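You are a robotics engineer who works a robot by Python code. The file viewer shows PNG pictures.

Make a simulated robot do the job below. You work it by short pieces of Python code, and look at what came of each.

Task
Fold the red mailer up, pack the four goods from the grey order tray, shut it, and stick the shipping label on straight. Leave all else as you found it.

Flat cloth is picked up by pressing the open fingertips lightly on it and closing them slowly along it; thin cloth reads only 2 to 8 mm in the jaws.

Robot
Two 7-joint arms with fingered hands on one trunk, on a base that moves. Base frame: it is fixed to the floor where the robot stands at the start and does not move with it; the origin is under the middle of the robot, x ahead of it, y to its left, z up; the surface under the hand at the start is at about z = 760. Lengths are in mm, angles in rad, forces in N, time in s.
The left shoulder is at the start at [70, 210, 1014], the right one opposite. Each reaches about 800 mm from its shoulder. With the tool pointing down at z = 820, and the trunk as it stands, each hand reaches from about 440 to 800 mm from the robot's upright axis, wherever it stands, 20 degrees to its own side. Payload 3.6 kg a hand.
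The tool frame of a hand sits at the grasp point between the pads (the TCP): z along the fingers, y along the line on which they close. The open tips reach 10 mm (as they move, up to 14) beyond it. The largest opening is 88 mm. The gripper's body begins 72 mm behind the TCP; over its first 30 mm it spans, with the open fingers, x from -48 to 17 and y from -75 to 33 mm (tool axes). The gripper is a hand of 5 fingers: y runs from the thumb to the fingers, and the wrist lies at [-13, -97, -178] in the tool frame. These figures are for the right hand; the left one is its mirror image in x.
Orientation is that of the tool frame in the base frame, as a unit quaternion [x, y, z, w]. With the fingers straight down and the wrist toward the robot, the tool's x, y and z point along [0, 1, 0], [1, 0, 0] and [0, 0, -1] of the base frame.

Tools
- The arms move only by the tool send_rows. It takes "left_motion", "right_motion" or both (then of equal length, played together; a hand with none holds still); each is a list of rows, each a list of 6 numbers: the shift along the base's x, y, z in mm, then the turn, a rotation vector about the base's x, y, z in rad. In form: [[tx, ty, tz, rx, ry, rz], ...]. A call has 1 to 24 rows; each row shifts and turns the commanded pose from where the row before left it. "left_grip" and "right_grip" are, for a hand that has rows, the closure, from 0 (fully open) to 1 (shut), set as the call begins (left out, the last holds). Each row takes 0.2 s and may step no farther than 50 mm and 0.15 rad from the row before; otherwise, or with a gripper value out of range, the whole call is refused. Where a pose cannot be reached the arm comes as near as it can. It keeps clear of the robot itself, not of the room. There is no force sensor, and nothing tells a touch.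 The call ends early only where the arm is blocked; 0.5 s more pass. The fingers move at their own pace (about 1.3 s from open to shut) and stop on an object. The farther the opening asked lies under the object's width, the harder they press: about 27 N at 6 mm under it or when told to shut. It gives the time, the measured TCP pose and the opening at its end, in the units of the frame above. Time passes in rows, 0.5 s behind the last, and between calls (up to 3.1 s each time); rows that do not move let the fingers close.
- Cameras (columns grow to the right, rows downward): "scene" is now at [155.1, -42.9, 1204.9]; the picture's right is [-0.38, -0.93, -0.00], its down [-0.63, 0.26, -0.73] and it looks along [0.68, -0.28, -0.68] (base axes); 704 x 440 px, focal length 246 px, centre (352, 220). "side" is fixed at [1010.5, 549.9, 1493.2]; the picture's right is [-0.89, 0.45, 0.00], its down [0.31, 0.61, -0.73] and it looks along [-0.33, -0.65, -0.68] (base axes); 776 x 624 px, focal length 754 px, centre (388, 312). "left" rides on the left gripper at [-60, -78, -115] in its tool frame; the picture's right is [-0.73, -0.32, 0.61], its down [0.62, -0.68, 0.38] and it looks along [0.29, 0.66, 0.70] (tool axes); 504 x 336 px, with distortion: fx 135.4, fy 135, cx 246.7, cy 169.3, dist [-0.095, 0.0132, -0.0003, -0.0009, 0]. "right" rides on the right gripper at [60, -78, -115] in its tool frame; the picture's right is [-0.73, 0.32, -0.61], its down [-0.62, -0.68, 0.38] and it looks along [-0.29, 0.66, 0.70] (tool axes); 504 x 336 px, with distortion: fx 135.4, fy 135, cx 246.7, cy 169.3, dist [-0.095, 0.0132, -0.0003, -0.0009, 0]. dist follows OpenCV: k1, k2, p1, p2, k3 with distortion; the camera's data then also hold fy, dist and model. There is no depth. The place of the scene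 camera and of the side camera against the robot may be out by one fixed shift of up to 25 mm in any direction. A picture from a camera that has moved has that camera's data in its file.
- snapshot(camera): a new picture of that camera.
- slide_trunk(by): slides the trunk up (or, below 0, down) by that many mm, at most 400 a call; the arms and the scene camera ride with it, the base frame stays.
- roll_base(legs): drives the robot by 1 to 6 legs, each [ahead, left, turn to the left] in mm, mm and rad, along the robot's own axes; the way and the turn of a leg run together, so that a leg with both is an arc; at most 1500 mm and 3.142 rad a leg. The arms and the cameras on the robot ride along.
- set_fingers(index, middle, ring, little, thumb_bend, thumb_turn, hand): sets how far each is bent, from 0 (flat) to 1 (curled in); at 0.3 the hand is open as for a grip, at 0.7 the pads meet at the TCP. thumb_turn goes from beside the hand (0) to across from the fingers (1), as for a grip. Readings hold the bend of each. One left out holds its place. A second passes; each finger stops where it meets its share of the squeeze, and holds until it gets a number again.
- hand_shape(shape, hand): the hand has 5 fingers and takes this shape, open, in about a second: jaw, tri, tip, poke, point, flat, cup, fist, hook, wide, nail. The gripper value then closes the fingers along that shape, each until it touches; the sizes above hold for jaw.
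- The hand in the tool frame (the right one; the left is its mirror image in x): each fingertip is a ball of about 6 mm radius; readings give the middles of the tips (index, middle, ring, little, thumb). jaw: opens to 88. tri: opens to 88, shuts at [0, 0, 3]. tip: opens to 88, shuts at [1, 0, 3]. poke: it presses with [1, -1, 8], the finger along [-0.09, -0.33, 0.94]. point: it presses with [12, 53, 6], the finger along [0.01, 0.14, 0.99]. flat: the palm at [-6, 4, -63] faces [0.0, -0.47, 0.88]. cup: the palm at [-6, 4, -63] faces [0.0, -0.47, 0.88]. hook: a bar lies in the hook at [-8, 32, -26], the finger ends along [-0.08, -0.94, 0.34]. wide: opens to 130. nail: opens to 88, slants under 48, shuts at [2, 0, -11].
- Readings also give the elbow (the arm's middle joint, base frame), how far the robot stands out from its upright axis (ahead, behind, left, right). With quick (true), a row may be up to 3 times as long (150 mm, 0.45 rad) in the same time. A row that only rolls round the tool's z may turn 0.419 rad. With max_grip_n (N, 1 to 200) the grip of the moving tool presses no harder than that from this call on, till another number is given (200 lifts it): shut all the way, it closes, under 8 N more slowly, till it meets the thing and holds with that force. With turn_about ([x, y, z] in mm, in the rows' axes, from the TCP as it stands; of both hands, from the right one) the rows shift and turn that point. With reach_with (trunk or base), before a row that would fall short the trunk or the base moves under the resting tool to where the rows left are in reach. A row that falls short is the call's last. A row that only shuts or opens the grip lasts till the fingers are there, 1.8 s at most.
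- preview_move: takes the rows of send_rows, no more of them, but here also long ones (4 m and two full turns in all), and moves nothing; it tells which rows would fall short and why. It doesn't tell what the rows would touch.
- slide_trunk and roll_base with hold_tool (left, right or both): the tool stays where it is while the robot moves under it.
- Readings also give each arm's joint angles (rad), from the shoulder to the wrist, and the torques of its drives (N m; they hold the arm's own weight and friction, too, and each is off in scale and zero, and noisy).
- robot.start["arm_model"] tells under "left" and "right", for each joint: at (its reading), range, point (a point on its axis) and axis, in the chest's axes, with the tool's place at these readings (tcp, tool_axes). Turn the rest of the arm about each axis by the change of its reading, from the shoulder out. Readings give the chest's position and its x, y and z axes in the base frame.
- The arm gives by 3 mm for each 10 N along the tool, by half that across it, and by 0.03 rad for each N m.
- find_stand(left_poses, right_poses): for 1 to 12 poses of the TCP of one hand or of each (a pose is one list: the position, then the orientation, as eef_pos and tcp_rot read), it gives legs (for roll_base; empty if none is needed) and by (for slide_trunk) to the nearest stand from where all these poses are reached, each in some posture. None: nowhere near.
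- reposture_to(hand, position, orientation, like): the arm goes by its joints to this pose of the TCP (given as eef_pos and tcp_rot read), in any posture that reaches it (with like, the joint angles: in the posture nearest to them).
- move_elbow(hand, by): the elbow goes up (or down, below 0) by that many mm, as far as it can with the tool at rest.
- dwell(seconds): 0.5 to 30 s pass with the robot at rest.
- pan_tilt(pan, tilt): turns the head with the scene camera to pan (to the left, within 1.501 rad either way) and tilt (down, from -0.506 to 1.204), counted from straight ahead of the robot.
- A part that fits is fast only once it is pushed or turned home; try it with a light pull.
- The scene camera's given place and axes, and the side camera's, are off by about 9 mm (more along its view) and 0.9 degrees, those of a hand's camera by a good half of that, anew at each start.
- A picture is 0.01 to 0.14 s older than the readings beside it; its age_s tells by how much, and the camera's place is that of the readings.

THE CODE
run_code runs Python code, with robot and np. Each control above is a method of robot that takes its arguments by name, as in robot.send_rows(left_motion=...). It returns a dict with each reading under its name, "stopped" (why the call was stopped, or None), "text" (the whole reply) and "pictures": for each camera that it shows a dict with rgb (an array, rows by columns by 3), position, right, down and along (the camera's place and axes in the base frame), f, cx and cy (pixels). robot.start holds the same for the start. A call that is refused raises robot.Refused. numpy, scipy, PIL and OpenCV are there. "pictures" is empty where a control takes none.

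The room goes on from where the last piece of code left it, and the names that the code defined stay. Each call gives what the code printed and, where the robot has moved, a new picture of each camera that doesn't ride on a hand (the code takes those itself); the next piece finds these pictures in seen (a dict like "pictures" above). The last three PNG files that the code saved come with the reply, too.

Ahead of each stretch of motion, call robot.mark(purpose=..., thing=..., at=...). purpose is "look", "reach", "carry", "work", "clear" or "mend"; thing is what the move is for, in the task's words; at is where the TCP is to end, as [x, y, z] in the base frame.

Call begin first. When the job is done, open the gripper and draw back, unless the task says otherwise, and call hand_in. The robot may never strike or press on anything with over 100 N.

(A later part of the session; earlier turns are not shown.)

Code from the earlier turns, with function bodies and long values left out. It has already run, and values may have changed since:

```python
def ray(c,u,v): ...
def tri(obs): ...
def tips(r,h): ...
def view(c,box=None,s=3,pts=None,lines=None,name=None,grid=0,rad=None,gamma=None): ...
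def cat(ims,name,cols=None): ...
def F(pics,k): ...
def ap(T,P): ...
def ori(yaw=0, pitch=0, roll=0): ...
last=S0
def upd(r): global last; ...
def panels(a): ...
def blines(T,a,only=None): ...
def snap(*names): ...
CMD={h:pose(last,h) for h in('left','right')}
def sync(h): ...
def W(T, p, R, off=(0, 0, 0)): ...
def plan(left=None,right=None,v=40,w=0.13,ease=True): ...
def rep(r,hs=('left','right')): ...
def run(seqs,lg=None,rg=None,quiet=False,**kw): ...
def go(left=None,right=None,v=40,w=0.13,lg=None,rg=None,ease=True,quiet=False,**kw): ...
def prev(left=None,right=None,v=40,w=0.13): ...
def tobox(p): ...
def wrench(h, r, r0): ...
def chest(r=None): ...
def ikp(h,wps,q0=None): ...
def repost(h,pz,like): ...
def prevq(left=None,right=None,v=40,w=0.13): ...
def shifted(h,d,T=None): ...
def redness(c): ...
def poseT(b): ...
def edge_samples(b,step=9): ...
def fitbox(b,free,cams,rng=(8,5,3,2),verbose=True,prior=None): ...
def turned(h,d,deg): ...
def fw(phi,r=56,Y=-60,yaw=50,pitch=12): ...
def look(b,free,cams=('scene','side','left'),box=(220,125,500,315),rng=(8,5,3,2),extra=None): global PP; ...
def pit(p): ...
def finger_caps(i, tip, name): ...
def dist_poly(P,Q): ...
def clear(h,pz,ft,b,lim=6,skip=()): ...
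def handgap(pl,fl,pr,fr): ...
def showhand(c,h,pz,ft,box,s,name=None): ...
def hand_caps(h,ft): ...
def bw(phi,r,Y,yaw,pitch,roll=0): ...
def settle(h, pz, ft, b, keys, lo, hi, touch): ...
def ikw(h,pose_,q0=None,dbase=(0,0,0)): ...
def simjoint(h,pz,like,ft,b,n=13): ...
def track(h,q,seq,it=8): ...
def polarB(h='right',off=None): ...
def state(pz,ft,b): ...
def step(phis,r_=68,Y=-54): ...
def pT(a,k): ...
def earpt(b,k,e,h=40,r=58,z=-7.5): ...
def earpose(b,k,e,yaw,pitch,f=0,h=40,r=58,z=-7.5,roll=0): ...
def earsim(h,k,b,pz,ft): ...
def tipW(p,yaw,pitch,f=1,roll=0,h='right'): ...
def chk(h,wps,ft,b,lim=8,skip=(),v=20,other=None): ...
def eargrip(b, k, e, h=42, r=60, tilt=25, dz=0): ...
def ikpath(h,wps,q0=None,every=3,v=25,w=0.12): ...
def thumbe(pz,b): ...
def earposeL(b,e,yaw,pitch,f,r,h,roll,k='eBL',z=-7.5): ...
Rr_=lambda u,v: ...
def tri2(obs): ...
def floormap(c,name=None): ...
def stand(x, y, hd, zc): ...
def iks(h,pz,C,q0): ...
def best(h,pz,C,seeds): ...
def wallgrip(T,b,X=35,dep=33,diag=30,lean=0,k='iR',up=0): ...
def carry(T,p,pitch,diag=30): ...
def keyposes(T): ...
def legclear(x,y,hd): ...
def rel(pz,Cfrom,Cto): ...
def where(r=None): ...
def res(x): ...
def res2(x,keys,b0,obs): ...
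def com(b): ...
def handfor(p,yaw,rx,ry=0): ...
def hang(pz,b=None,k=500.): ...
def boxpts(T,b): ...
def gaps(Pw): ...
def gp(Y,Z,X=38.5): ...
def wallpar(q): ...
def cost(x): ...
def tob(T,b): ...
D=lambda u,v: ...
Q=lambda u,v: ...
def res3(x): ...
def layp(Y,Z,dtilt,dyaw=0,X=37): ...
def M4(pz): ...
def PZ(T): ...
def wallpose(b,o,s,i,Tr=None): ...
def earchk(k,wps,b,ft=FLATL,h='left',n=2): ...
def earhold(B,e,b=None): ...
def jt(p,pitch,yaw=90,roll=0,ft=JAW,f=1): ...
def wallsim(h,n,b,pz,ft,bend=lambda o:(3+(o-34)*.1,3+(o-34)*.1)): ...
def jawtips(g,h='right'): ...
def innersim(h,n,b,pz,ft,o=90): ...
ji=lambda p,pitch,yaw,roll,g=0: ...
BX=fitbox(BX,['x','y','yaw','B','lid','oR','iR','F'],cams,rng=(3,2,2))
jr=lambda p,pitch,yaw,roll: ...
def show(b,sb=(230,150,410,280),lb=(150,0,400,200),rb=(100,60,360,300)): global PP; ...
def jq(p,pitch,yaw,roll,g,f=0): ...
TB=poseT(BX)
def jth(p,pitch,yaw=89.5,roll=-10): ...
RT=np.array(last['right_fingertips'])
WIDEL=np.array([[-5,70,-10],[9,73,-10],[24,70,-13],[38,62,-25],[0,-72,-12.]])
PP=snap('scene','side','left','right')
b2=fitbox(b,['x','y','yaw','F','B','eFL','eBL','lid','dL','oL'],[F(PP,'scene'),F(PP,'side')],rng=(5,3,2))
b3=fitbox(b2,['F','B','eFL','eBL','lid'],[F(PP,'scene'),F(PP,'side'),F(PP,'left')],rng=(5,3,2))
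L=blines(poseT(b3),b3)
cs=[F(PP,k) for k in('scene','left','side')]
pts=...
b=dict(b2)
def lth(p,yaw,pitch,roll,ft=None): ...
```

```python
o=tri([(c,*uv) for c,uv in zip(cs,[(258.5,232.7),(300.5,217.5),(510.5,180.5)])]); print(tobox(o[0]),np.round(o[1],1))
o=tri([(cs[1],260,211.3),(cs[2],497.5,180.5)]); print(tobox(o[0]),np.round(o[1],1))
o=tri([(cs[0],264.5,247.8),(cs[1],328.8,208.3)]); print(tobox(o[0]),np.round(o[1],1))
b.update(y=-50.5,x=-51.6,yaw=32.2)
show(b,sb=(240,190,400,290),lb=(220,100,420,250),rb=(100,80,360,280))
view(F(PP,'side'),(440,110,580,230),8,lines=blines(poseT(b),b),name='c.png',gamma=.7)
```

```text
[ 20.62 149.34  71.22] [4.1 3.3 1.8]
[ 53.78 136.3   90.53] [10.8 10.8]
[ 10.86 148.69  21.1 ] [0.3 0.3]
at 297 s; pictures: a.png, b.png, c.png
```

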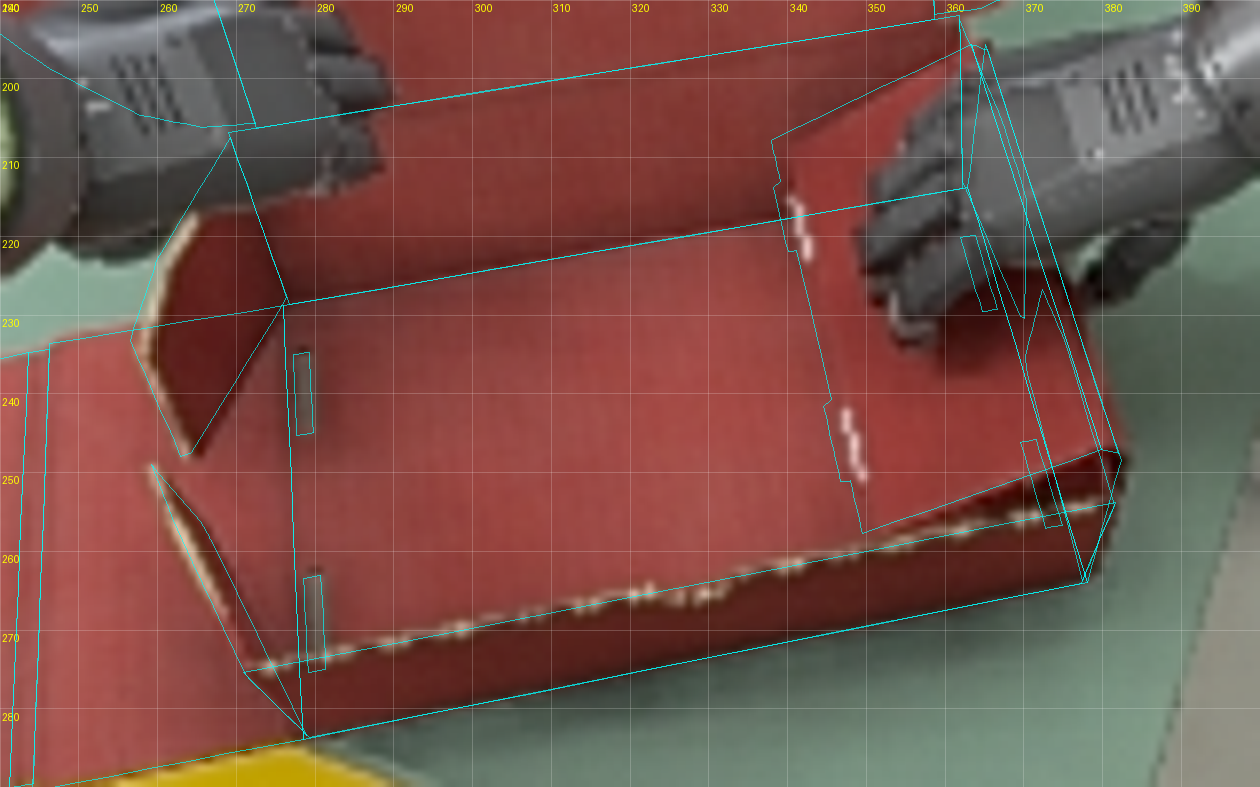

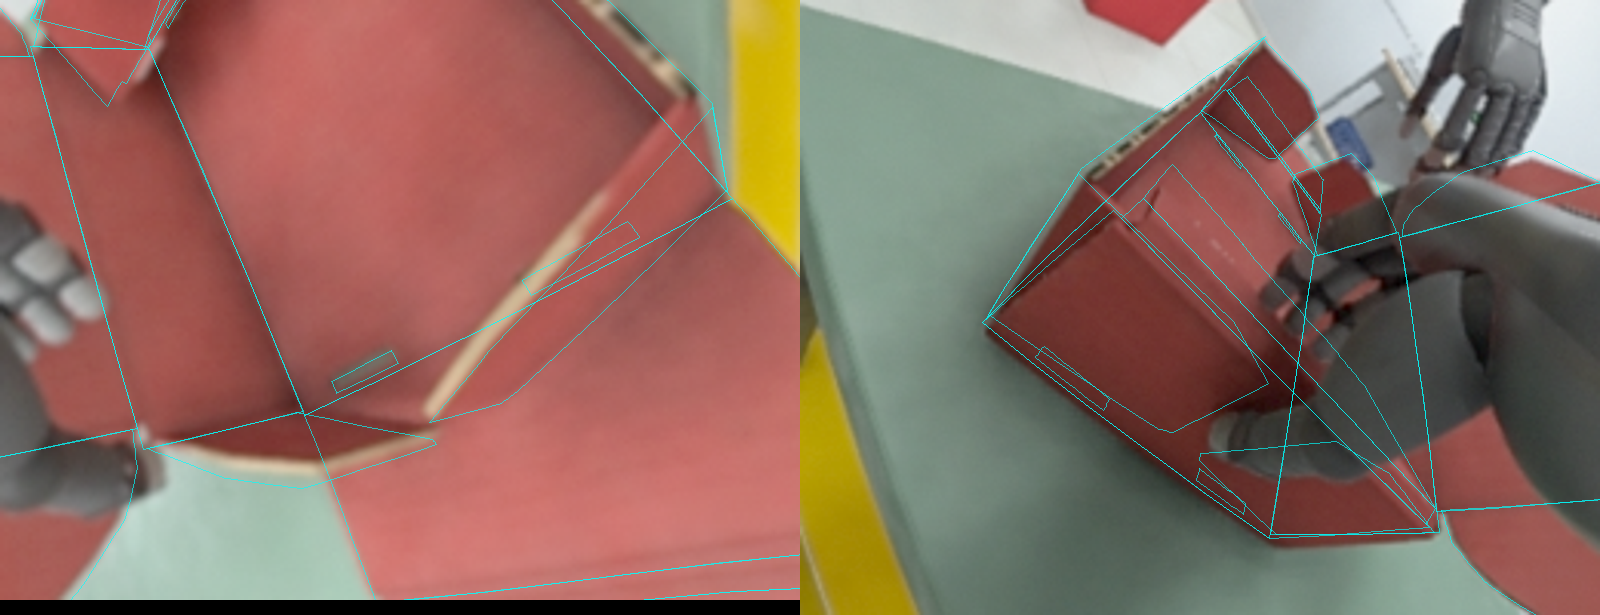

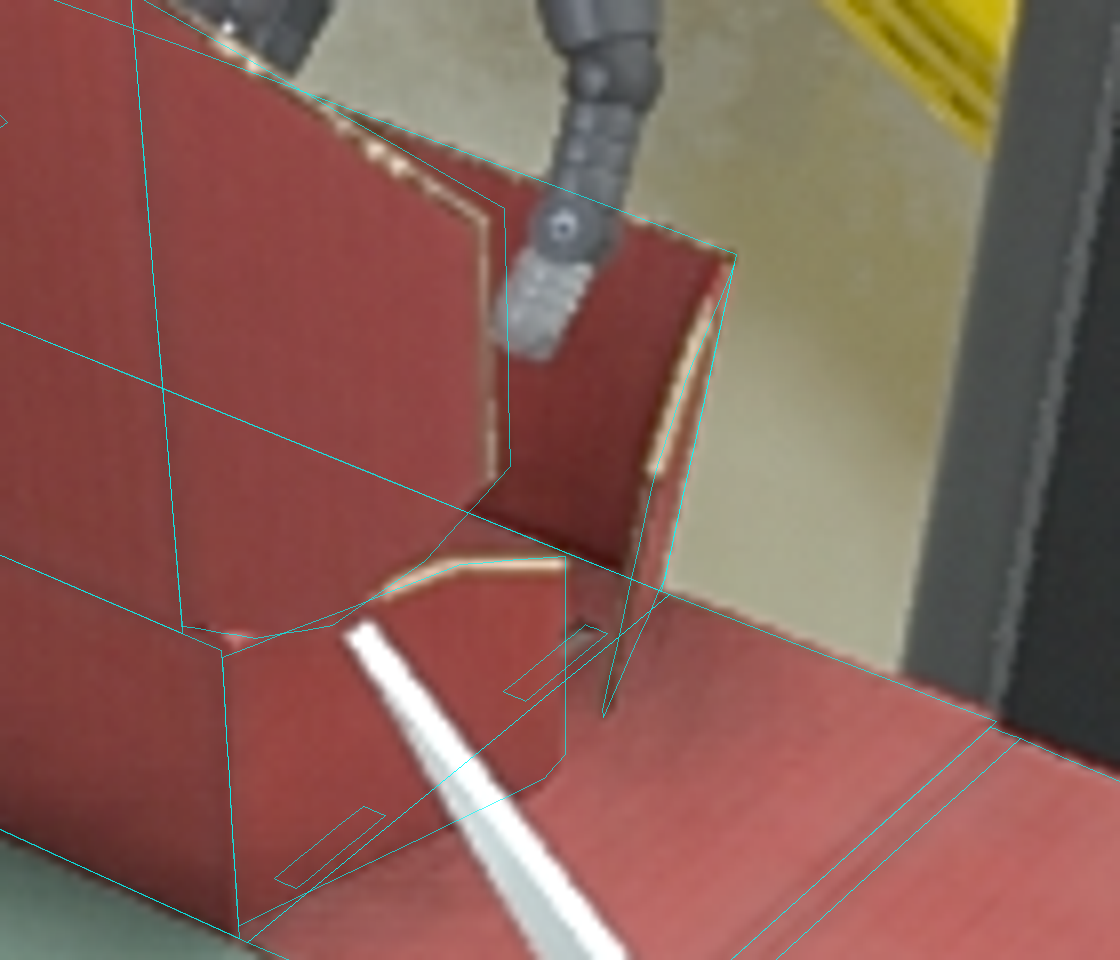

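```python
b.update(B=78.5,eBL=68); BX=dict(b)
robot.mark(purpose='reach',thing='front wall and back ear of the red mailer',at=[float(x) for x in ap(TB,(-30,115,62))])
r=upd(robot.hand_shape(shape='wide',hand='left'))
print(r['left_fingertips'],r['left_opening'],r['left_bend']); rep(r)
WIDEL=np.array(r['left_fingertips'])
for yaw,pitch,roll in[(5,10,-22),(5,8,-18),(3,10,-18),(3,14,-18)]:
    pz=lth((-102,108,62),yaw,pitch,roll); print(yaw,pitch,roll,np.round(tobox(pz[0]+WIDEL@pz[1].T)).tolist()); ikp('left',[pz],last['left_joint angles'])
```

```text
[[-5.3, 69.8, -12.0], [9.8, 67.6, -9.3], [22.7, 65.3, -10.2], [38.1, 61.9, -27.7], [-0.3, -69.9, -12.4]] 127.9 [0.14, 0.18, 0.18, 0.04, 0.0, 1.0]
left tcp(box) [ 31.97 110.24 126.69] err [ 0.08 -0.58  1.  ] rot err [0. 0. 0.] open 127.9 q [1.381, 1.07, -1.768, 2.232, 0.553, -0.85, 0.298] tau [10.14, 0.94, 6.52, 1.58, -0.31, 0.24, -0.02]
right tcp(box) [ -14.52 -110.33   66.69] err [-0.06 -2.25 -0.85] rot err [-0.    0.   -0.01] open 40.0 q [1.012, 0.689, -1.335, 1.562, 1.908, -0.911, -1.323] tau [11.36, 3.08, 4.9, 1.49, 0.4, 0.37, 0.08]
5 10 -22 [[35.0, 124.0, 86.0], [32.0, 137.0, 78.0], [28.0, 149.0, 73.0], [20.0, 169.0, 83.0], [-102.0, 108.0, 62.0]]
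ep   0 er 0.00 mg 0.18 [ 0.19  0.92 -0.87  2.34 -0.1  -1.23  1.68] elbow [-256.  452.  206.] wrist [-163.  174.  204.]
5 8 -18 [[36.0, 121.0, 82.0], [33.0, 134.0, 74.0], [29.0, 147.0, 71.0], [22.0, 166.0, 82.0], [-102.0, 108.0, 62.0]]
ep   0 er 0.00 mg 0.10 [ 0.34  0.94 -1.01  2.33 -0.02 -1.31  1.69] elbow [-231.  448.  218.] wrist [-157.  165.  210.]
3 10 -18 [[35.0, 118.0, 86.0], [33.0, 131.0, 79.0], [30.0, 143.0, 75.0], [22.0, 163.0, 86.0], [-102.0, 108.0, 62.0]]
ep   0 er 0.00 mg 0.13 [ 0.28  0.92 -0.95  2.33 -0.07 -1.29  1.64] elbow [-241.  448.  211.] wrist [-160.  166.  208.]
3 14 -18 [[33.0, 121.0, 95.0], [31.0, 134.0, 88.0], [28.0, 146.0, 84.0], [19.0, 165.0, 95.0], [-102.0, 108.0, 62.0]]
ep   0 er 0.00 mg 0.14 [ 0.06  0.8  -0.73  2.35 -0.19 -1.27  1.49] elbow [-283.  433.  177.] wrist [-171.  164.  204.]
at 298 s; pictures: scene, side
```

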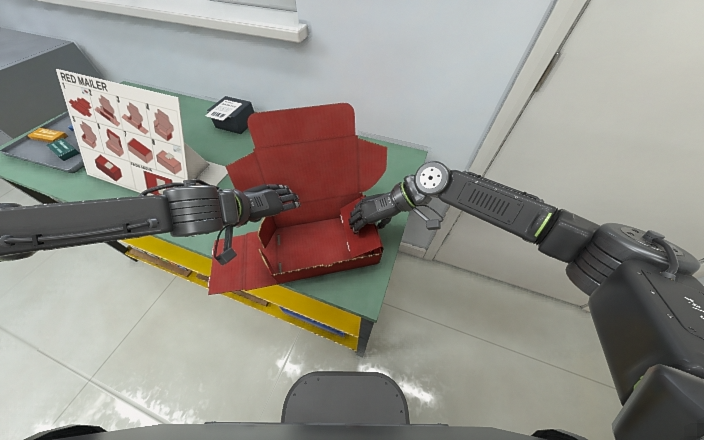

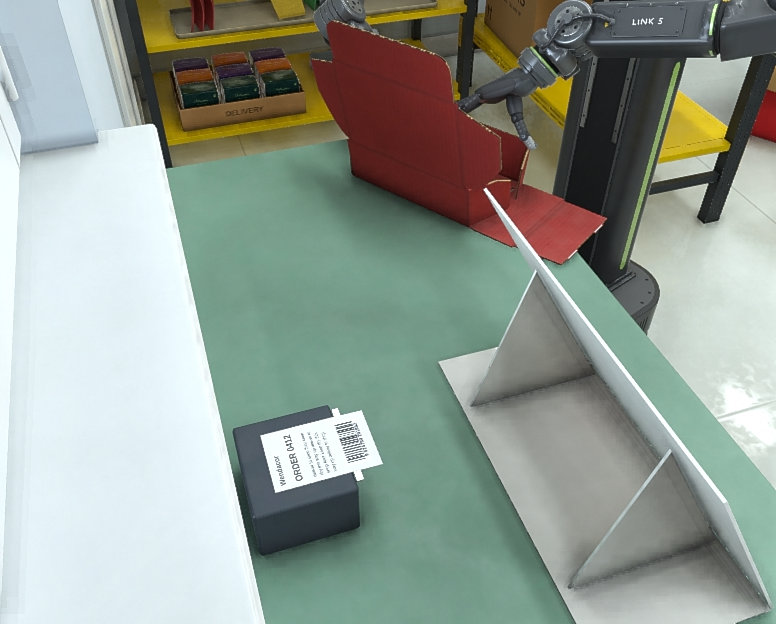

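```python
hov=lth((-108,109,68),4.5,17,-18); print(np.round(tobox(hov[0]+WIDEL@hov[1].T)).tolist())
Rb=TB[:3,:3].T@CMD['left'][1]
print(np.round(Rb,2))
wps=[W(TB,(5,118,135),ori(-70,8,-18)),W(TB,(-28,120,118),ori(-30,12,-16)),lth((-110,109,92),4.5,15,-18),hov]
q=ikpath('left',wps,every=2)
chk('left',wps,WIDEL,b,lim=14,other=lambda pz:handgap(pz,WIDEL,CMD['right'],RT)+' '+gaps(pz[0]+hand_caps('left',WIDEL)[1]@pz[1].T))
print(prevq(left=wps,v=30))
```

```text
[[25.0, 127.0, 108.0], [22.0, 140.0, 100.0], [19.0, 153.0, 96.0], [9.0, 171.0, 107.0], [-108.0, 109.0, 68.0]]
[[ 0.83  0.29  0.49]
 [ 0.23 -0.96  0.17]
 [ 0.52 -0.03 -0.86]]
0 [ 28. 112. 127.] ep  0 mg 0.32 [ 1.07  1.09 -1.39  2.19  0.75 -0.88  0.09] elb [-160.  458.  327.]
2 [ 21. 114. 129.] ep  0 mg 0.40 [ 1.    1.11 -1.25  2.11  1.1  -0.83 -0.07] elb [-168.  465.  323.]
4 [ 14. 116. 132.] ep  0 mg 0.50 [ 0.96  1.12 -1.18  2.02  1.45 -0.81 -0.23] elb [-172.  468.  321.]
6 [  7. 117. 134.] ep  0 mg 0.54 [ 0.86  1.1  -1.06  1.9   1.74 -0.87 -0.37] elb [-177.  466.  308.]
8 [ -3. 118. 131.] ep  0 mg 0.51 [ 0.72  1.16 -0.97  2.    1.61 -0.76 -0.13] elb [-197.  480.  304.]
10 [-13. 119. 126.] ep  0 mg 0.35 [ 0.62  1.23 -0.96  2.17  1.18 -0.63  0.37] elb [-216.  494.  310.]
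12 [-24. 120. 120.] ep  0 mg 0.21 [ 0.47  1.24 -0.89  2.31  0.66 -0.69  0.92] elb [-231.  499.  302.]
14 [-31. 119. 113.] ep  0 mg 0.11 [ 0.35  1.18 -0.86  2.4   0.29 -0.89  1.29] elb [-239.  493.  279.]
16 [-35. 118. 106.] ep  0 mg 0.07 [ 0.22  1.04 -0.8   2.45  0.05 -1.15  1.46] elb [-251.  473.  236.]
18 [-39. 117.  98.] ep  0 mg 0.06 [-0.27  0.24 -0.25  2.45 -0.2  -1.25  0.8 ] elb [-399.  315.  106.]
19 [-38. 117.  76.] ep  0 mg 0.12 [-0.33  0.21 -0.25  2.39 -0.28 -1.12  0.82] elb [-419.  309.  108.]
[ 28. 112. 127.]  index-ring 114 bench 136 board 999 body 144 wall 465 low 136
[ 24. 113. 128.]  index-ring 116 bench 138 board 999 body 150 wall 466 low 138
[ 20. 114. 130.]  index-middle 118 bench 138 board 999 body 156 wall 467 low 138
[ 17. 115. 131.]  index-middle 120 bench 138 board 999 body 163 wall 469 low 138
[ 13. 116. 132.]  index-middle 123 bench 138 board 999 body 171 wall 471 low 138
[  9. 117. 134.]  index-middle 126 bench 138 board 999 body 179 wall 473 low 138
[  5. 118. 135.]  index-middle 129 bench 138 board 999 body 187 wall 475 low 138
[ -0. 118. 132.]  index-middle 132 bench 134 board 999 body 171 wall 481 low 134
[ -6. 119. 129.]  index-middle 136 bench 130 board 999 body 155 wall 488 low 130
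[-12. 119. 126.]  index-middle 140 bench 127 board 999 body 140 wall 496 low 127
[-17. 119. 123.]  index-middle 145 bench 124 board 999 body 128 wall 503 low 123
[-23. 120. 121.]  index-middle 151 bench 122 board 999 body 117 wall 508 low 119
[-28. 120. 117.]  index-middle 157 bench 119 board 999 body 109 wall 513 low 115
[-31. 119. 113.]  index-middle 163 bench 114 board 999 body 106 wall 517 low 110
[-33. 119. 109.]  index-middle 169 bench 109 board 999 body 106 wall 521 low 105
[-35. 118. 105.]  index-middle 176 bench 104 board 999 body 96 wall 526 low 101
[-38. 117. 101.]  index-middle 182 bench 99 board 999 body 88 wall 532 low 96
[-39. 117.  95.] F:thumb 10 palm-middle 184 bench 92 board 999 body 82 wall 538 low 89
[-38. 117.  76.] F:thumb 5 | eFL:thumb 8 palm-middle 181 bench 71 board 999 body 79 wall 538 low 68
19 rows: every row is in reach
at 298 s; pictures: scene, side
```

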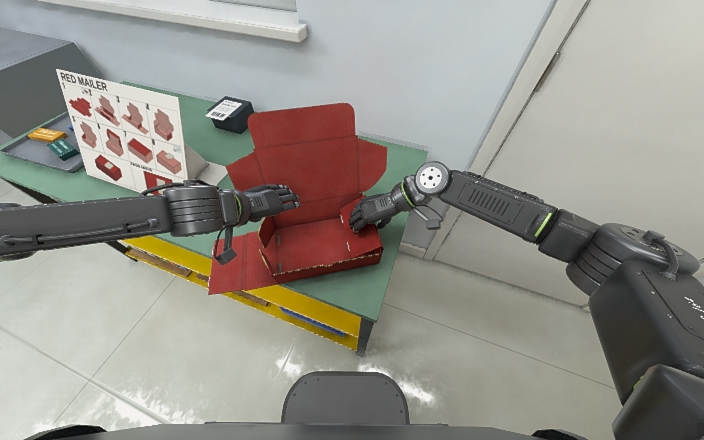

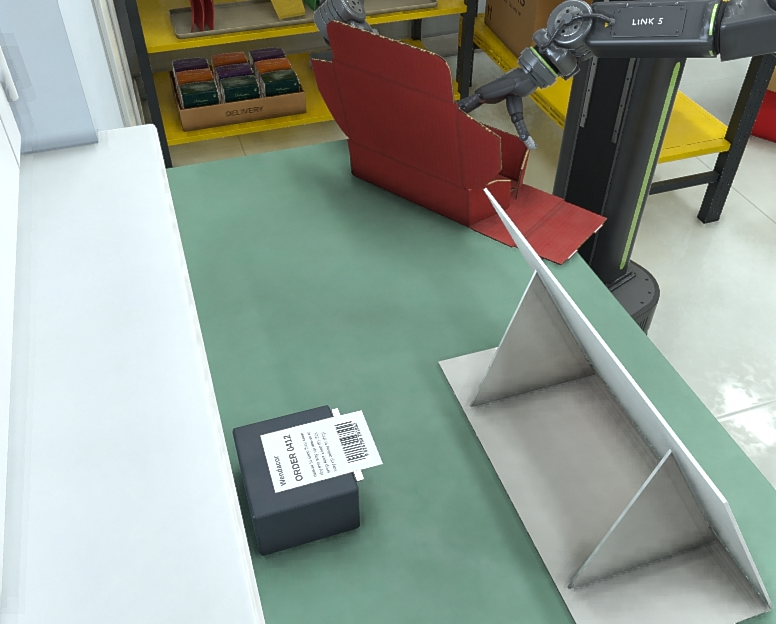

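```python
r=upd(robot.set_fingers(index=0.06,middle=0.08,ring=0.04,little=0.04,hand='left'))
print(r['left_fingertips'],r['left_opening'],r['left_bend'])
SP=np.array(r['left_fingertips'])
GR=(SP[1]+SP[2])/2
def lgr(p,yaw,pitch,roll): return W(TB,np.array(p,float),ori(yaw,pitch,roll),GR)
for yaw,pitch,roll in[(5,6,-18),(6,8,-20),(6,4,-22),(7,8,-18)]:
    pz=lgr((46,139,86),yaw,pitch,roll); print(yaw,pitch,roll,np.round(tobox(pz[0]+SP@pz[1].T)).tolist(),clear('left',pz,SP,b,lim=10)); ikp('left',[pz],last['left_joint angles'])
```

```text
[[-9.0, 75.0, -14.8], [9.0, 79.2, -7.5], [26.9, 78.6, -16.5], [43.8, 61.3, -28.8], [0.2, -70.5, -13.5]] 131.8 [0.07, 0.09, 0.04, 0.03, 0.0, 1.0]
5 6 -18 [[44.0, 114.0, 97.0], [48.0, 129.0, 85.0], [44.0, 149.0, 87.0], [24.0, 166.0, 92.0], [-100.0, 105.0, 78.0]] F:thumb -3 | eFL:thumb 8 | eBL:ring 3
ep   0 er 0.00 mg 0.08 [ 0.56  0.99 -1.18  2.34  0.09 -1.33  1.77] elbow [-201.  450.  245.] wrist [-149.  162.  227.]
6 8 -20 [[44.0, 114.0, 97.0], [48.0, 129.0, 85.0], [44.0, 149.0, 87.0], [23.0, 166.0, 90.0], [-99.0, 100.0, 74.0]] F:thumb -4 | eBL:ring 2
ep   0 er 0.00 mg 0.09 [ 0.38  0.93 -1.02  2.34 -0.   -1.33  1.72] elbow [-224.  445.  220.] wrist [-155.  161.  219.]
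6 4 -22 [[44.0, 115.0, 98.0], [48.0, 129.0, 85.0], [44.0, 149.0, 87.0], [24.0, 167.0, 91.0], [-100.0, 104.0, 84.0]] F:thumb 0 | eBL:ring 2
ep   0 er 0.00 mg 0.15 [ 0.54  1.02 -1.15  2.35  0.13 -1.26  1.82] elbow [-206.  457.  251.] wrist [-145.  172.  230.]
7 8 -18 [[45.0, 114.0, 96.0], [48.0, 129.0, 85.0], [44.0, 149.0, 87.0], [23.0, 165.0, 92.0], [-98.0, 98.0, 73.0]] F:thumb -5 | eBL:ring 3
ep   0 er 0.00 mg 0.03 [ 0.41  0.91 -1.04  2.33 -0.   -1.39  1.71] elbow [-219.  438.  216.] wrist [-154.  153.  221.]
at 299 s; pictures: scene, side
```

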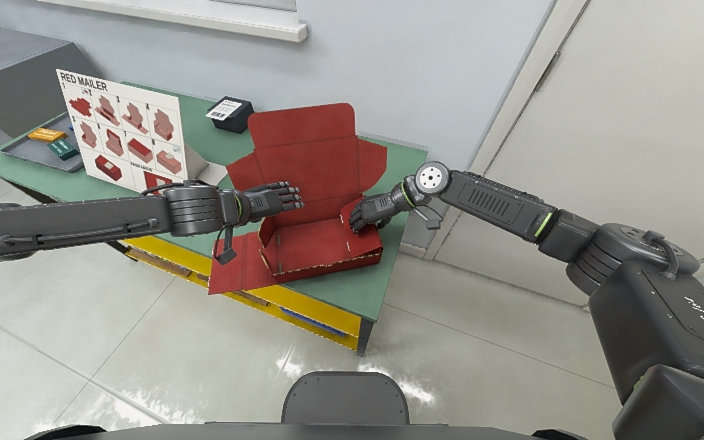

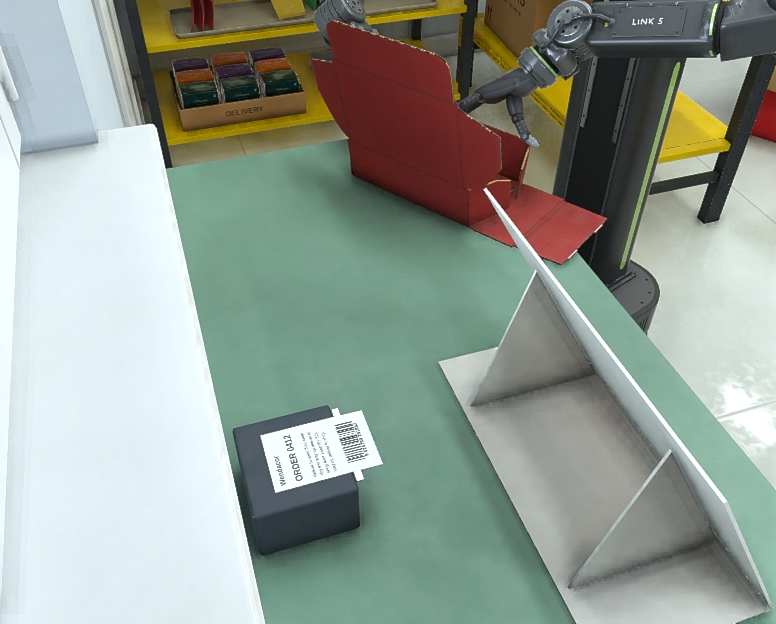

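```python
def lrg(p,yaw,pitch,roll,f=2): return W(TB,np.array(p,float),ori(yaw,pitch,roll),SP[f])
for yaw,pitch,roll in[(0,3,-22),(1,3,-25),(2,2,-24),(2,4,-26)]:
    pz=lrg((46,139,87),yaw,pitch,roll); print(yaw,pitch,roll,np.round(tobox(pz[0]+SP@pz[1].T)).tolist(),clear('left',pz,SP,b,lim=10)); ikp('left',[pz],last['left_joint angles'])
OL=(1,2.5,-24)
hov=lrg((46,139,99),*OL)
wps=[W(TB,(5,118,137),ori(-70,6,-20)),W(TB,(-20,120,122),ori(-30,4,-22)),hov]
q=ikpath('left',wps,every=2)
chk('left',wps,SP,b,lim=14)
print(prevq(left=wps,v=30))
```

```text
0 3 -22 [[42.0, 105.0, 99.0], [47.0, 119.0, 85.0], [46.0, 139.0, 87.0], [28.0, 159.0, 91.0], [-103.0, 110.0, 87.0]] F:thumb 4 | eFL:thumb 9 | eBL:ring -1
ep   0 er 0.00 mg 0.17 [ 0.6   1.07 -1.19  2.34  0.2  -1.14  1.74] elbow [-204.  466.  267.] wrist [-138.  183.  233.]
1 3 -25 [[43.0, 106.0, 100.0], [47.0, 119.0, 86.0], [46.0, 139.0, 87.0], [28.0, 159.0, 90.0], [-102.0, 108.0, 88.0]] F:thumb 5 | eBL:ring -1
ep   0 er 0.00 mg 0.17 [ 0.53  1.07 -1.13  2.34  0.19 -1.1   1.77] elbow [-212.  469.  262.] wrist [-139.  187.  231.]
2 2 -24 [[44.0, 105.0, 100.0], [48.0, 119.0, 86.0], [46.0, 139.0, 87.0], [28.0, 159.0, 91.0], [-102.0, 106.0, 90.0]] F:thumb 6 | eBL:ring -1
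ep   0 er 0.00 mg 0.17 [ 0.58  1.07 -1.17  2.34  0.21 -1.13  1.78] elbow [-205.  466.  265.] wrist [-137.  183.  234.]
2 4 -26 [[44.0, 106.0, 101.0], [48.0, 119.0, 87.0], [46.0, 139.0, 87.0], [27.0, 158.0, 90.0], [-101.0, 104.0, 87.0]] F:thumb 3 | eBL:ring -1
ep   0 er 0.00 mg 0.17 [ 0.48  1.05 -1.08  2.34  0.14 -1.11  1.78] elbow [-217.  466.  254.] wrist [-142.  185.  227.]
0 [ 28. 112. 127.] ep  0 mg 0.32 [ 1.08  1.09 -1.39  2.19  0.76 -0.88  0.08] elb [-159.  458.  327.]
2 [ 21. 114. 130.] ep  0 mg 0.41 [ 1.02  1.11 -1.27  2.11  1.12 -0.84 -0.07] elb [-165.  463.  325.]
4 [ 14. 116. 133.] ep  0 mg 0.51 [ 1.    1.11 -1.21  2.    1.47 -0.84 -0.23] elb [-168.  465.  324.]
6 [  7. 117. 136.] ep  0 mg 0.51 [ 0.92  1.09 -1.11  1.88  1.76 -0.9  -0.36] elb [-170.  463.  313.]
8 [ -1. 118. 134.] ep  0 mg 0.57 [ 0.81  1.13 -1.02  1.94  1.7  -0.83 -0.16] elb [-186.  473.  307.]
10 [ -9. 119. 128.] ep  0 mg 0.43 [ 0.73  1.2  -1.02  2.09  1.39 -0.71  0.27] elb [-203.  487.  312.]
12 [-18. 120. 123.] ep  0 mg 0.30 [ 0.65  1.23 -1.    2.22  1.   -0.7   0.78] elb [-215.  494.  312.]
14 [-24. 115. 112.] ep  0 mg 0.21 [ 0.56  1.2  -0.99  2.3   0.62 -0.82  1.24] elb [-218.  490.  297.]
16 [-29. 108.  98.] ep  0 mg 0.16 [ 0.52  1.12 -1.02  2.36  0.35 -1.03  1.57] elb [-216.  477.  273.]
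17 [-31. 105.  92.] ep  0 mg 0.14 [ 0.5   1.06 -1.05  2.37  0.25 -1.15  1.7 ] elb [-214.  467.  259.]
[ 28. 112. 127.]  
[ 24. 113. 129.]  
[ 21. 114. 130.]  
[ 17. 115. 132.]  
[ 13. 116. 134.]  
[ 10. 117. 135.]  
[  6. 118. 137.]  
[  2. 118. 135.]  
[ -3. 119. 132.]  
[ -8. 119. 129.]  
[-12. 119. 127.]  
[-17. 120. 124.]  
[-21. 119. 120.]  
[-23. 116. 113.]  
[-26. 112. 106.]  
[-29. 108.  99.]  
[-31. 105.  92.] eBL:ring 11 
18 rows: every row is in reach
at 299 s; pictures: scene, side
```

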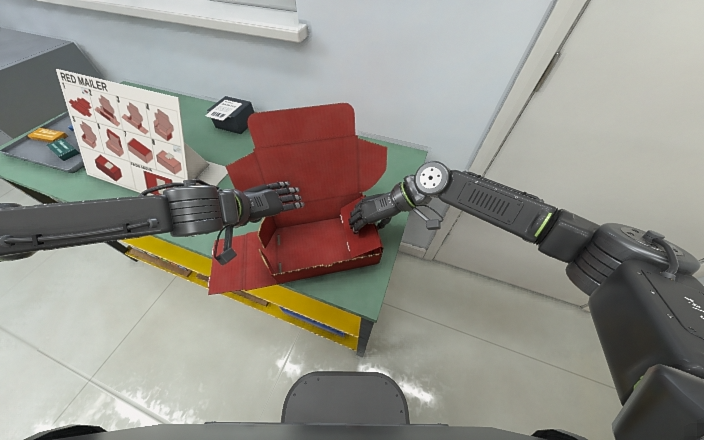

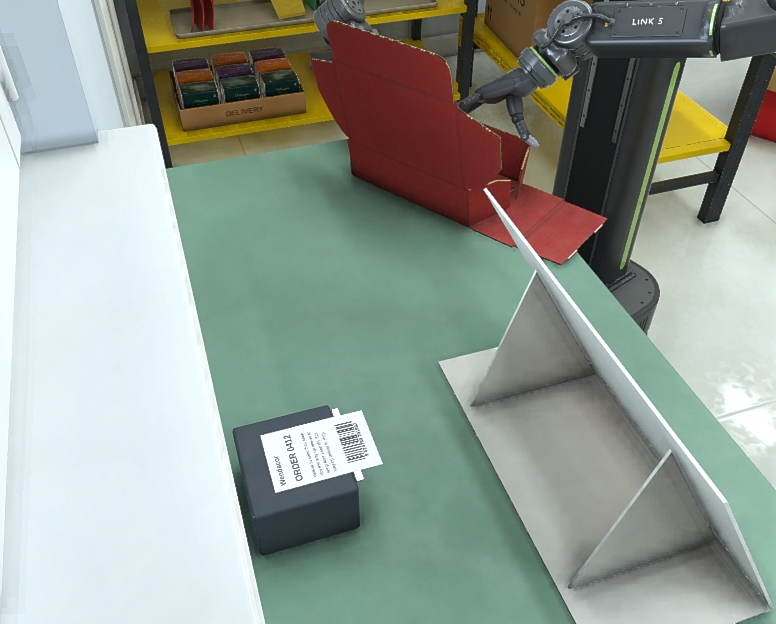

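```python
OL=(1.5,2.5,-24)
hov=lrg((47,139,96),*OL)
wps=[W(TB,(0,116,132),ori(-68,6,-20)),W(TB,(-20,114,115),ori(-30,4,-22)),hov]
robot.mark(purpose='reach',thing='back ear and front wall of the red mailer',at=[float(x) for x in hov[0]])
r=go(left=wps,v=30)
print(np.round(tobox(tips(r,'left')),1),r['left_fingertips'])
PP=snap('scene','side','left','right'); L=blines(poseT(b),b); tp=tips(r,'left')
view(F(PP,'scene'),(230,190,400,300),7,lines=L,pts=tp,rad=6,name='a.png',gamma=.7)
cat([view(F(PP,'left'),(150,60,370,260),4,lines=L,pts=tp,rad=6,gamma=.6),view(F(PP,'right'),(170,70,310,190),6,pts=tp,rad=6,gamma=.6)],'b.png')
view(F(PP,'side'),(440,100,580,220),8,pts=tp,rad=6,name='c.png',gamma=.7)
```

```text
left tcp(box) [-29.7  101.86  90.99] err [ 0.22 -2.44  2.24] rot err [-0. -0. -0.] open 131.8 q [1.014, 1.119, -1.613, 2.374, 0.213, -1.105, 1.983] tau [8.6, 2.65, 5.87, 2.56, -0.38, -0.06, -0.11]
[[  44.6  102.9  111.2]
 [  49.4  118.    97.7]
 [  46.8  135.3   98.1]
 [  28.9  156.2  101.8]
 [-100.8  104.5  100.3]] [[-9.0, 75.0, -14.8], [10.2, 79.9, -8.4], [25.9, 78.1, -15.9], [43.8, 61.3, -28.8], [0.2, -70.5, -13.5]]
at 304 s; pictures: scene, side, a.png, b.png, c.png
```

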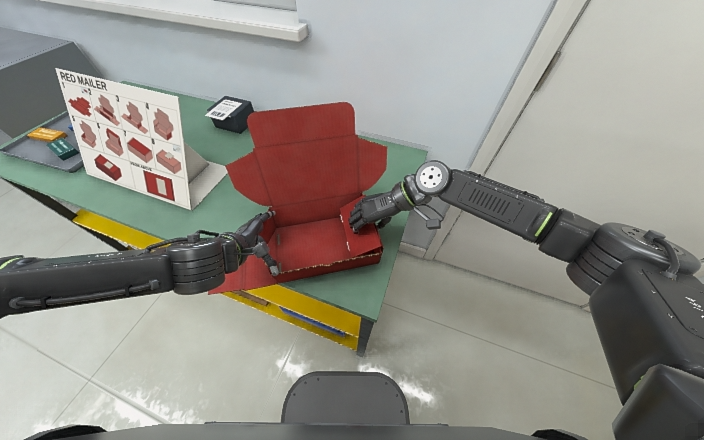

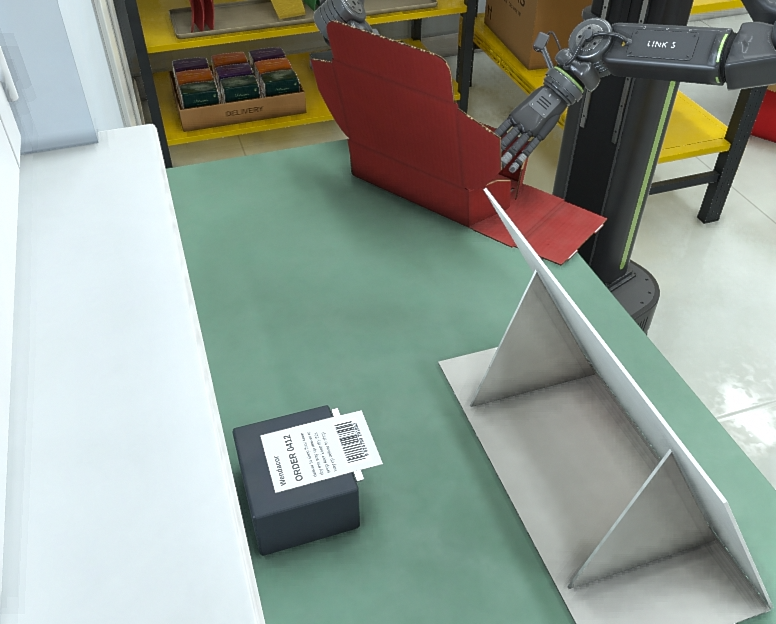

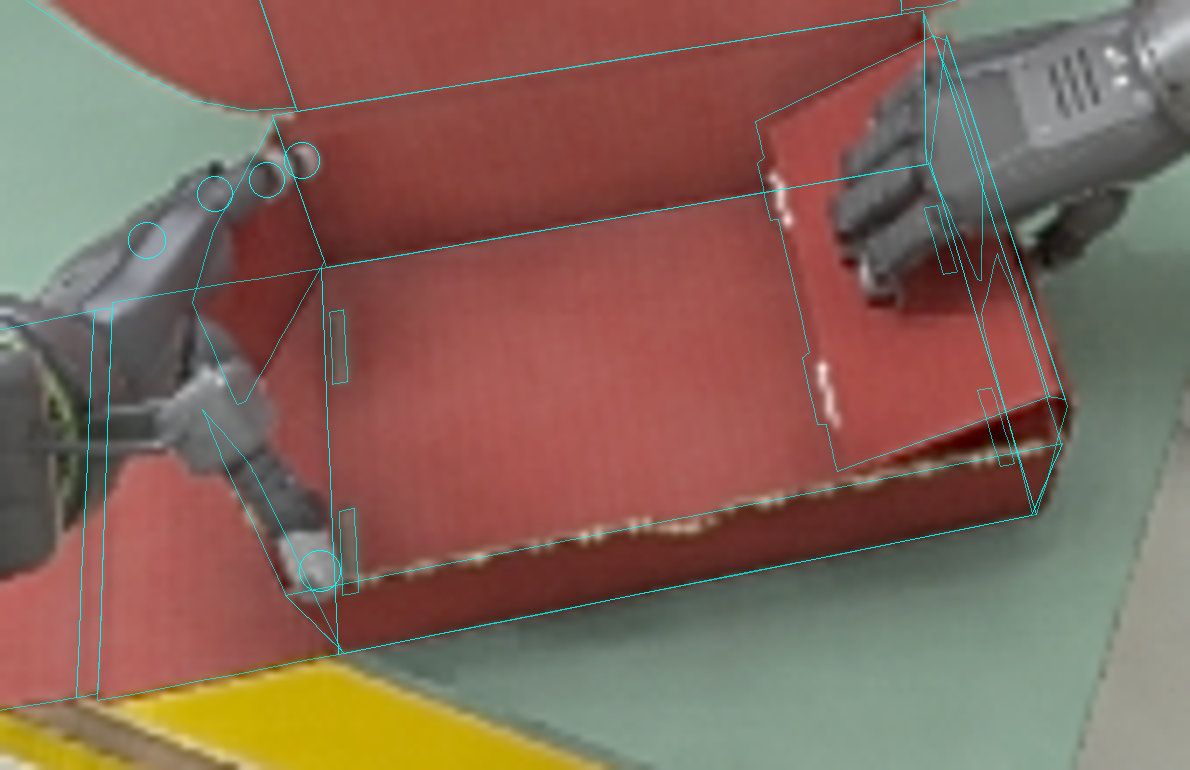

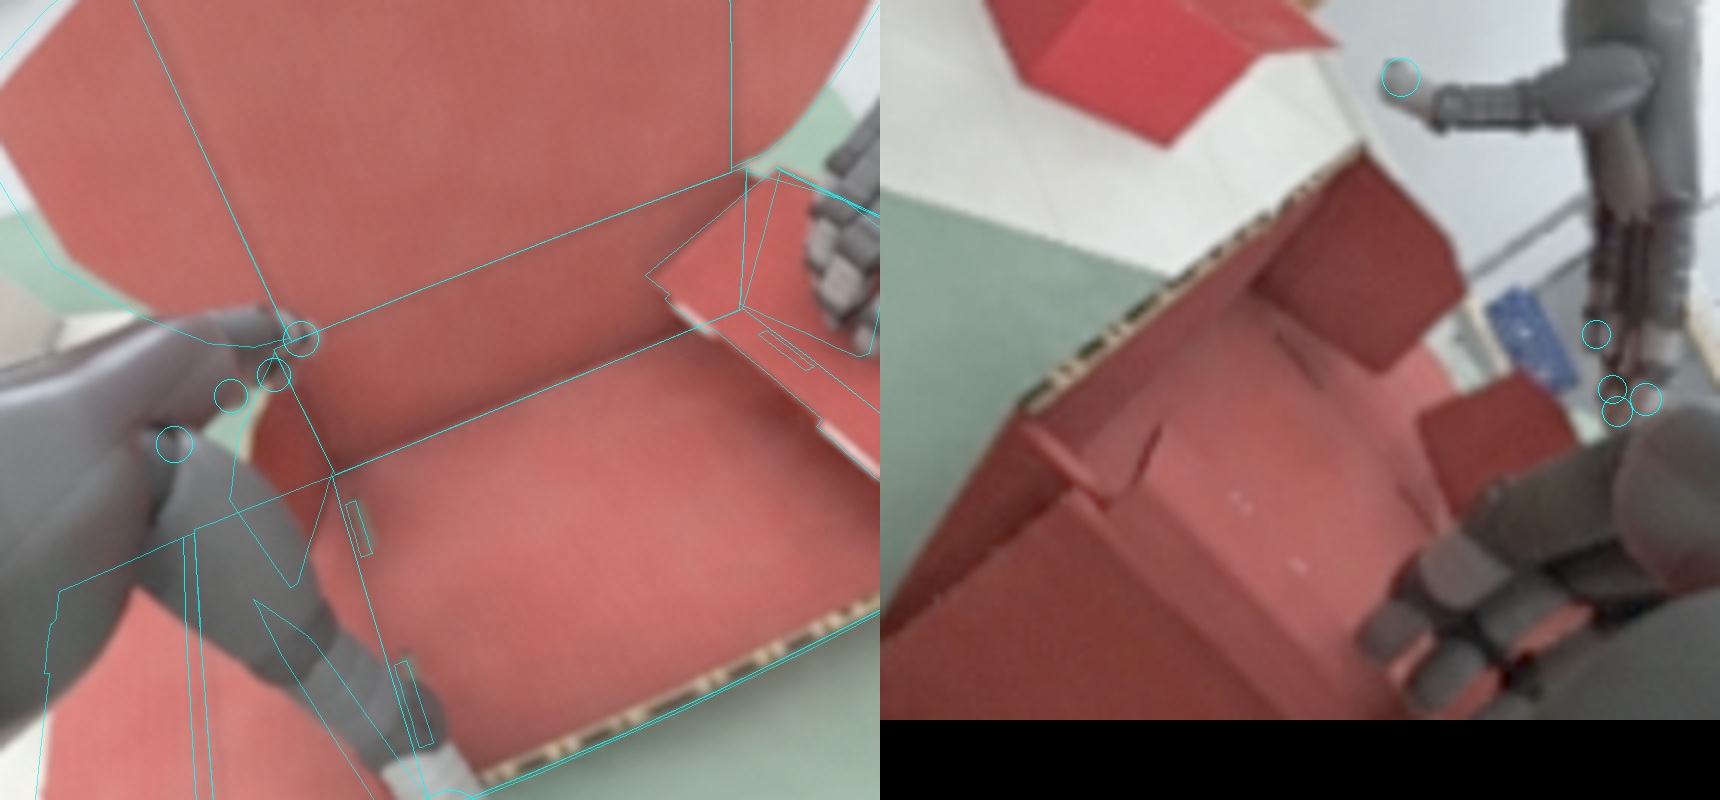

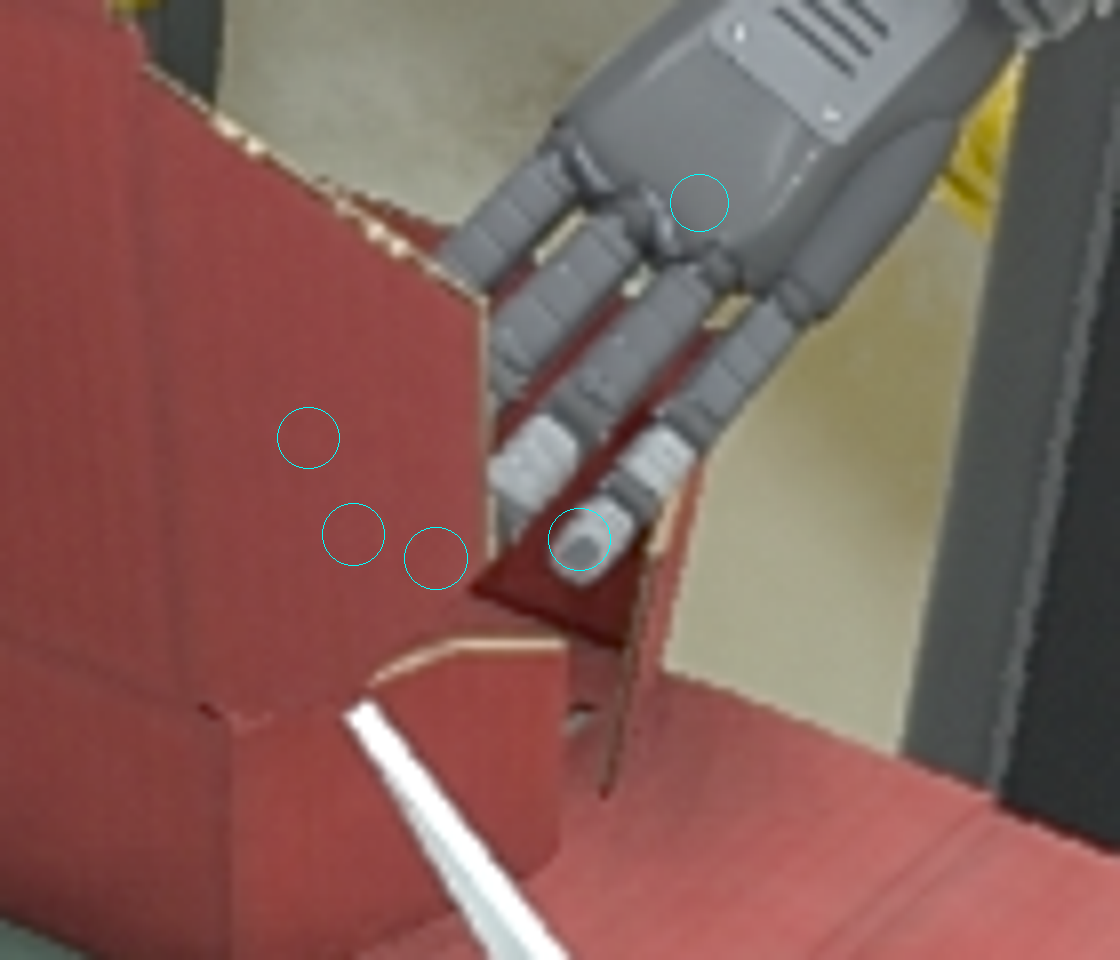

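```python
cl,cr,cd=F(PP,'left'),F(PP,'right'),F(PP,'side')
o=tri([(cl,213.8,166.3),(cr,283.7,137),(cd,496.6,180.6)]); print(tobox(o[0]),np.round(o[1],1))
for uv in[(213.8,166.3),(212.5,173.5),(218.5,156.5)]:
    for z in(74,80):
        d=TB[:3,:3].T@ray(cl,*uv); p0=tobox(cl['position']); print(uv,z,p0+d*(z-p0[2])/d[2])
view(cl,(190,125,250,200),14,pts=tp,rad=6,gamma=.55,grid=5,name='a.png')
print(robot.start['arm_model']['left']['joints'][6] if 'joints' in robot.start['arm_model']['left'] else robot.start['arm_model']['left'])
```

```text
[ 43.24 136.49  78.84] [4.9 2.9 2.7]
(213.8, 166.3) 74 [ 54.96 135.91  74.  ]
(213.8, 166.3) 80 [ 47.87 133.96  80.  ]
(212.5, 173.5) 74 [ 40.1  139.86  74.  ]
(212.5, 173.5) 80 [ 33.63 137.75  80.  ]
(218.5, 156.5) 74 [ 74.53 124.8   74.  ]
(218.5, 156.5) 80 [ 66.62 123.32  80.  ]
{'at': array([ 2.18,  0.35, -1.72,  1.45,  1.56, -1.41,  1.11]), 'range': array([[-1.15,  2.97],
       [-0.4 ,  2.57],
       [-2.57,  2.57],
       [ 0.03,  2.51],
       [-2.86,  2.86],
       [-1.41,  1.41],
       [-3.  ,  3.  ]]), 'point': array([[ 67.9, 143.5,   0.1],
       [ 67.9, 211.4,   0.1],
       [138.6, 242.8,  49.8],
       [314.2, 289.1, 168.1],
       [376.9, 219.9, 196.6],
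       [465.7,  45.2, 224.6],
       [499. ,  45.1, 180.8]]), 'axis': array([[ 0.  , -1.  ,  0.  ],
       [-0.58,  0.  ,  0.82],
       [-0.77, -0.34, -0.54],
       [ 0.53,  0.13, -0.84],
       [-0.45,  0.88, -0.14],
       [-0.71, -0.45, -0.54],
       [-0.6 ,  0.  ,  0.8 ]]), 'slides': [False, False, False, False, False, False, False], 'tcp': array([563.1,  32.4,  47.1]), 'tool_axes': array([[-0.,  1., -0.],
       [ 1.,  0.,  0.],
       [ 0., -0., -1.]])}
at 304 s; pictures: a.png
```

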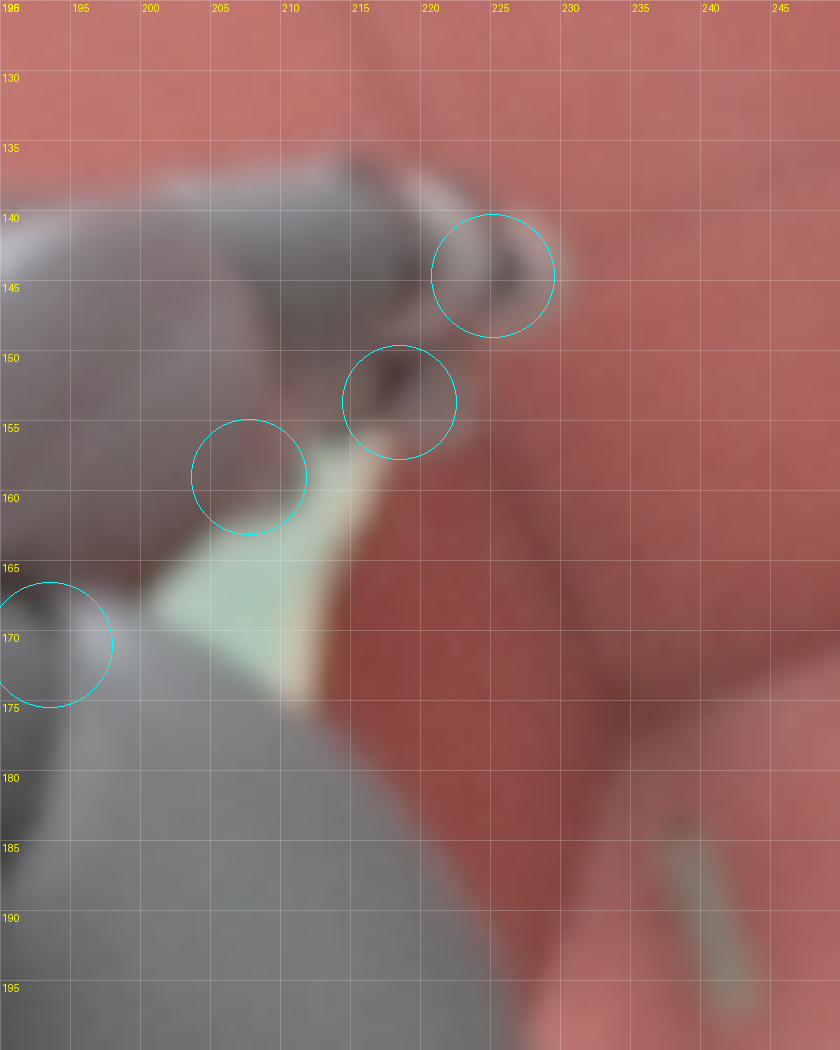

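```python
def rel(h,d,base=None):
    p,R=base or CMD[h]; return p+TB[:3,:3]@np.array(d,float),R
wps=[rel('left',d) for d in[(0,.8,-8),(0,.8,-12.7),(-4.8,.8,-15),(-9.8,.8,-17.5),(-14.5,.8,-20)]]
robot.mark(purpose='work',thing='back wall of the red mailer',at=[float(x) for x in wps[-1][0]])
r=run({'left':wps})
print(np.round(tobox(tips(r,'left')),1),r['left_fingertips'],r['left_bend']); rep(r,['right'])
def see3(bb,sb=(230,170,410,300),lb=(170,70,390,260),rb=(170,70,330,230),db=(330,10,600,250),lines=True):
    global PP
    PP=snap('scene','side','left','right'); L=blines(poseT(bb),bb) if lines else None; tp=np.vstack([tips(last,'left'),tips(last,'right')])
    view(F(PP,'scene'),sb,1200/(sb[2]-sb[0]),lines=L,pts=tp,rad=6,name='a.png',gamma=.7)
    cat([view(F(PP,'left'),lb,850/(lb[2]-lb[0]),lines=L,pts=tp,rad=6,gamma=.6),view(F(PP,'right'),rb,750/(rb[2]-rb[0]),pts=tp,rad=6,gamma=.6)],'b.png')
    view(F(PP,'side'),db,1080/(db[2]-db[0]),lines=L,name='c.png',gamma=.7)
b.update(B=88); see3(b)
```

```text
left tcp(box) [-43.98 103.38  70.39] err [ 0.44 -1.72  1.64] rot err [ 0. -0. -0.] open 131.8 q [0.965, 1.11, -1.665, 2.37, 0.105, -1.103, 2.039] tau [7.28, 3.8, 5.22, 3.36, -0.55, 0.02, -0.03]
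[[  30.3  104.4   90.7]
 [  35.1  119.5   77.2]
 [  33.   138.1   77.2]
 [  14.6  157.7   81.4]
 [-115.1  106.    79.7]] [[-9.0, 75.0, -14.8], [10.2, 79.9, -8.4], [27.2, 78.6, -16.0], [43.8, 61.3, -28.8], [0.2, -70.5, -13.5]] [0.07, 0.08, 0.03, 0.03, 0.0, 1.0]
right tcp(box) [ -14.48 -110.24   66.89] err [-0.02 -2.16 -0.65] rot err [-0.    0.   -0.01] open 40.0 q [1.011, 0.688, -1.335, 1.56, 1.908, -0.911, -1.325] tau [11.6, 3.09, 4.97, 1.47, 0.41, 0.28, 0.1]
at 305 s; pictures: scene, side, a.png, b.png, c.png
```

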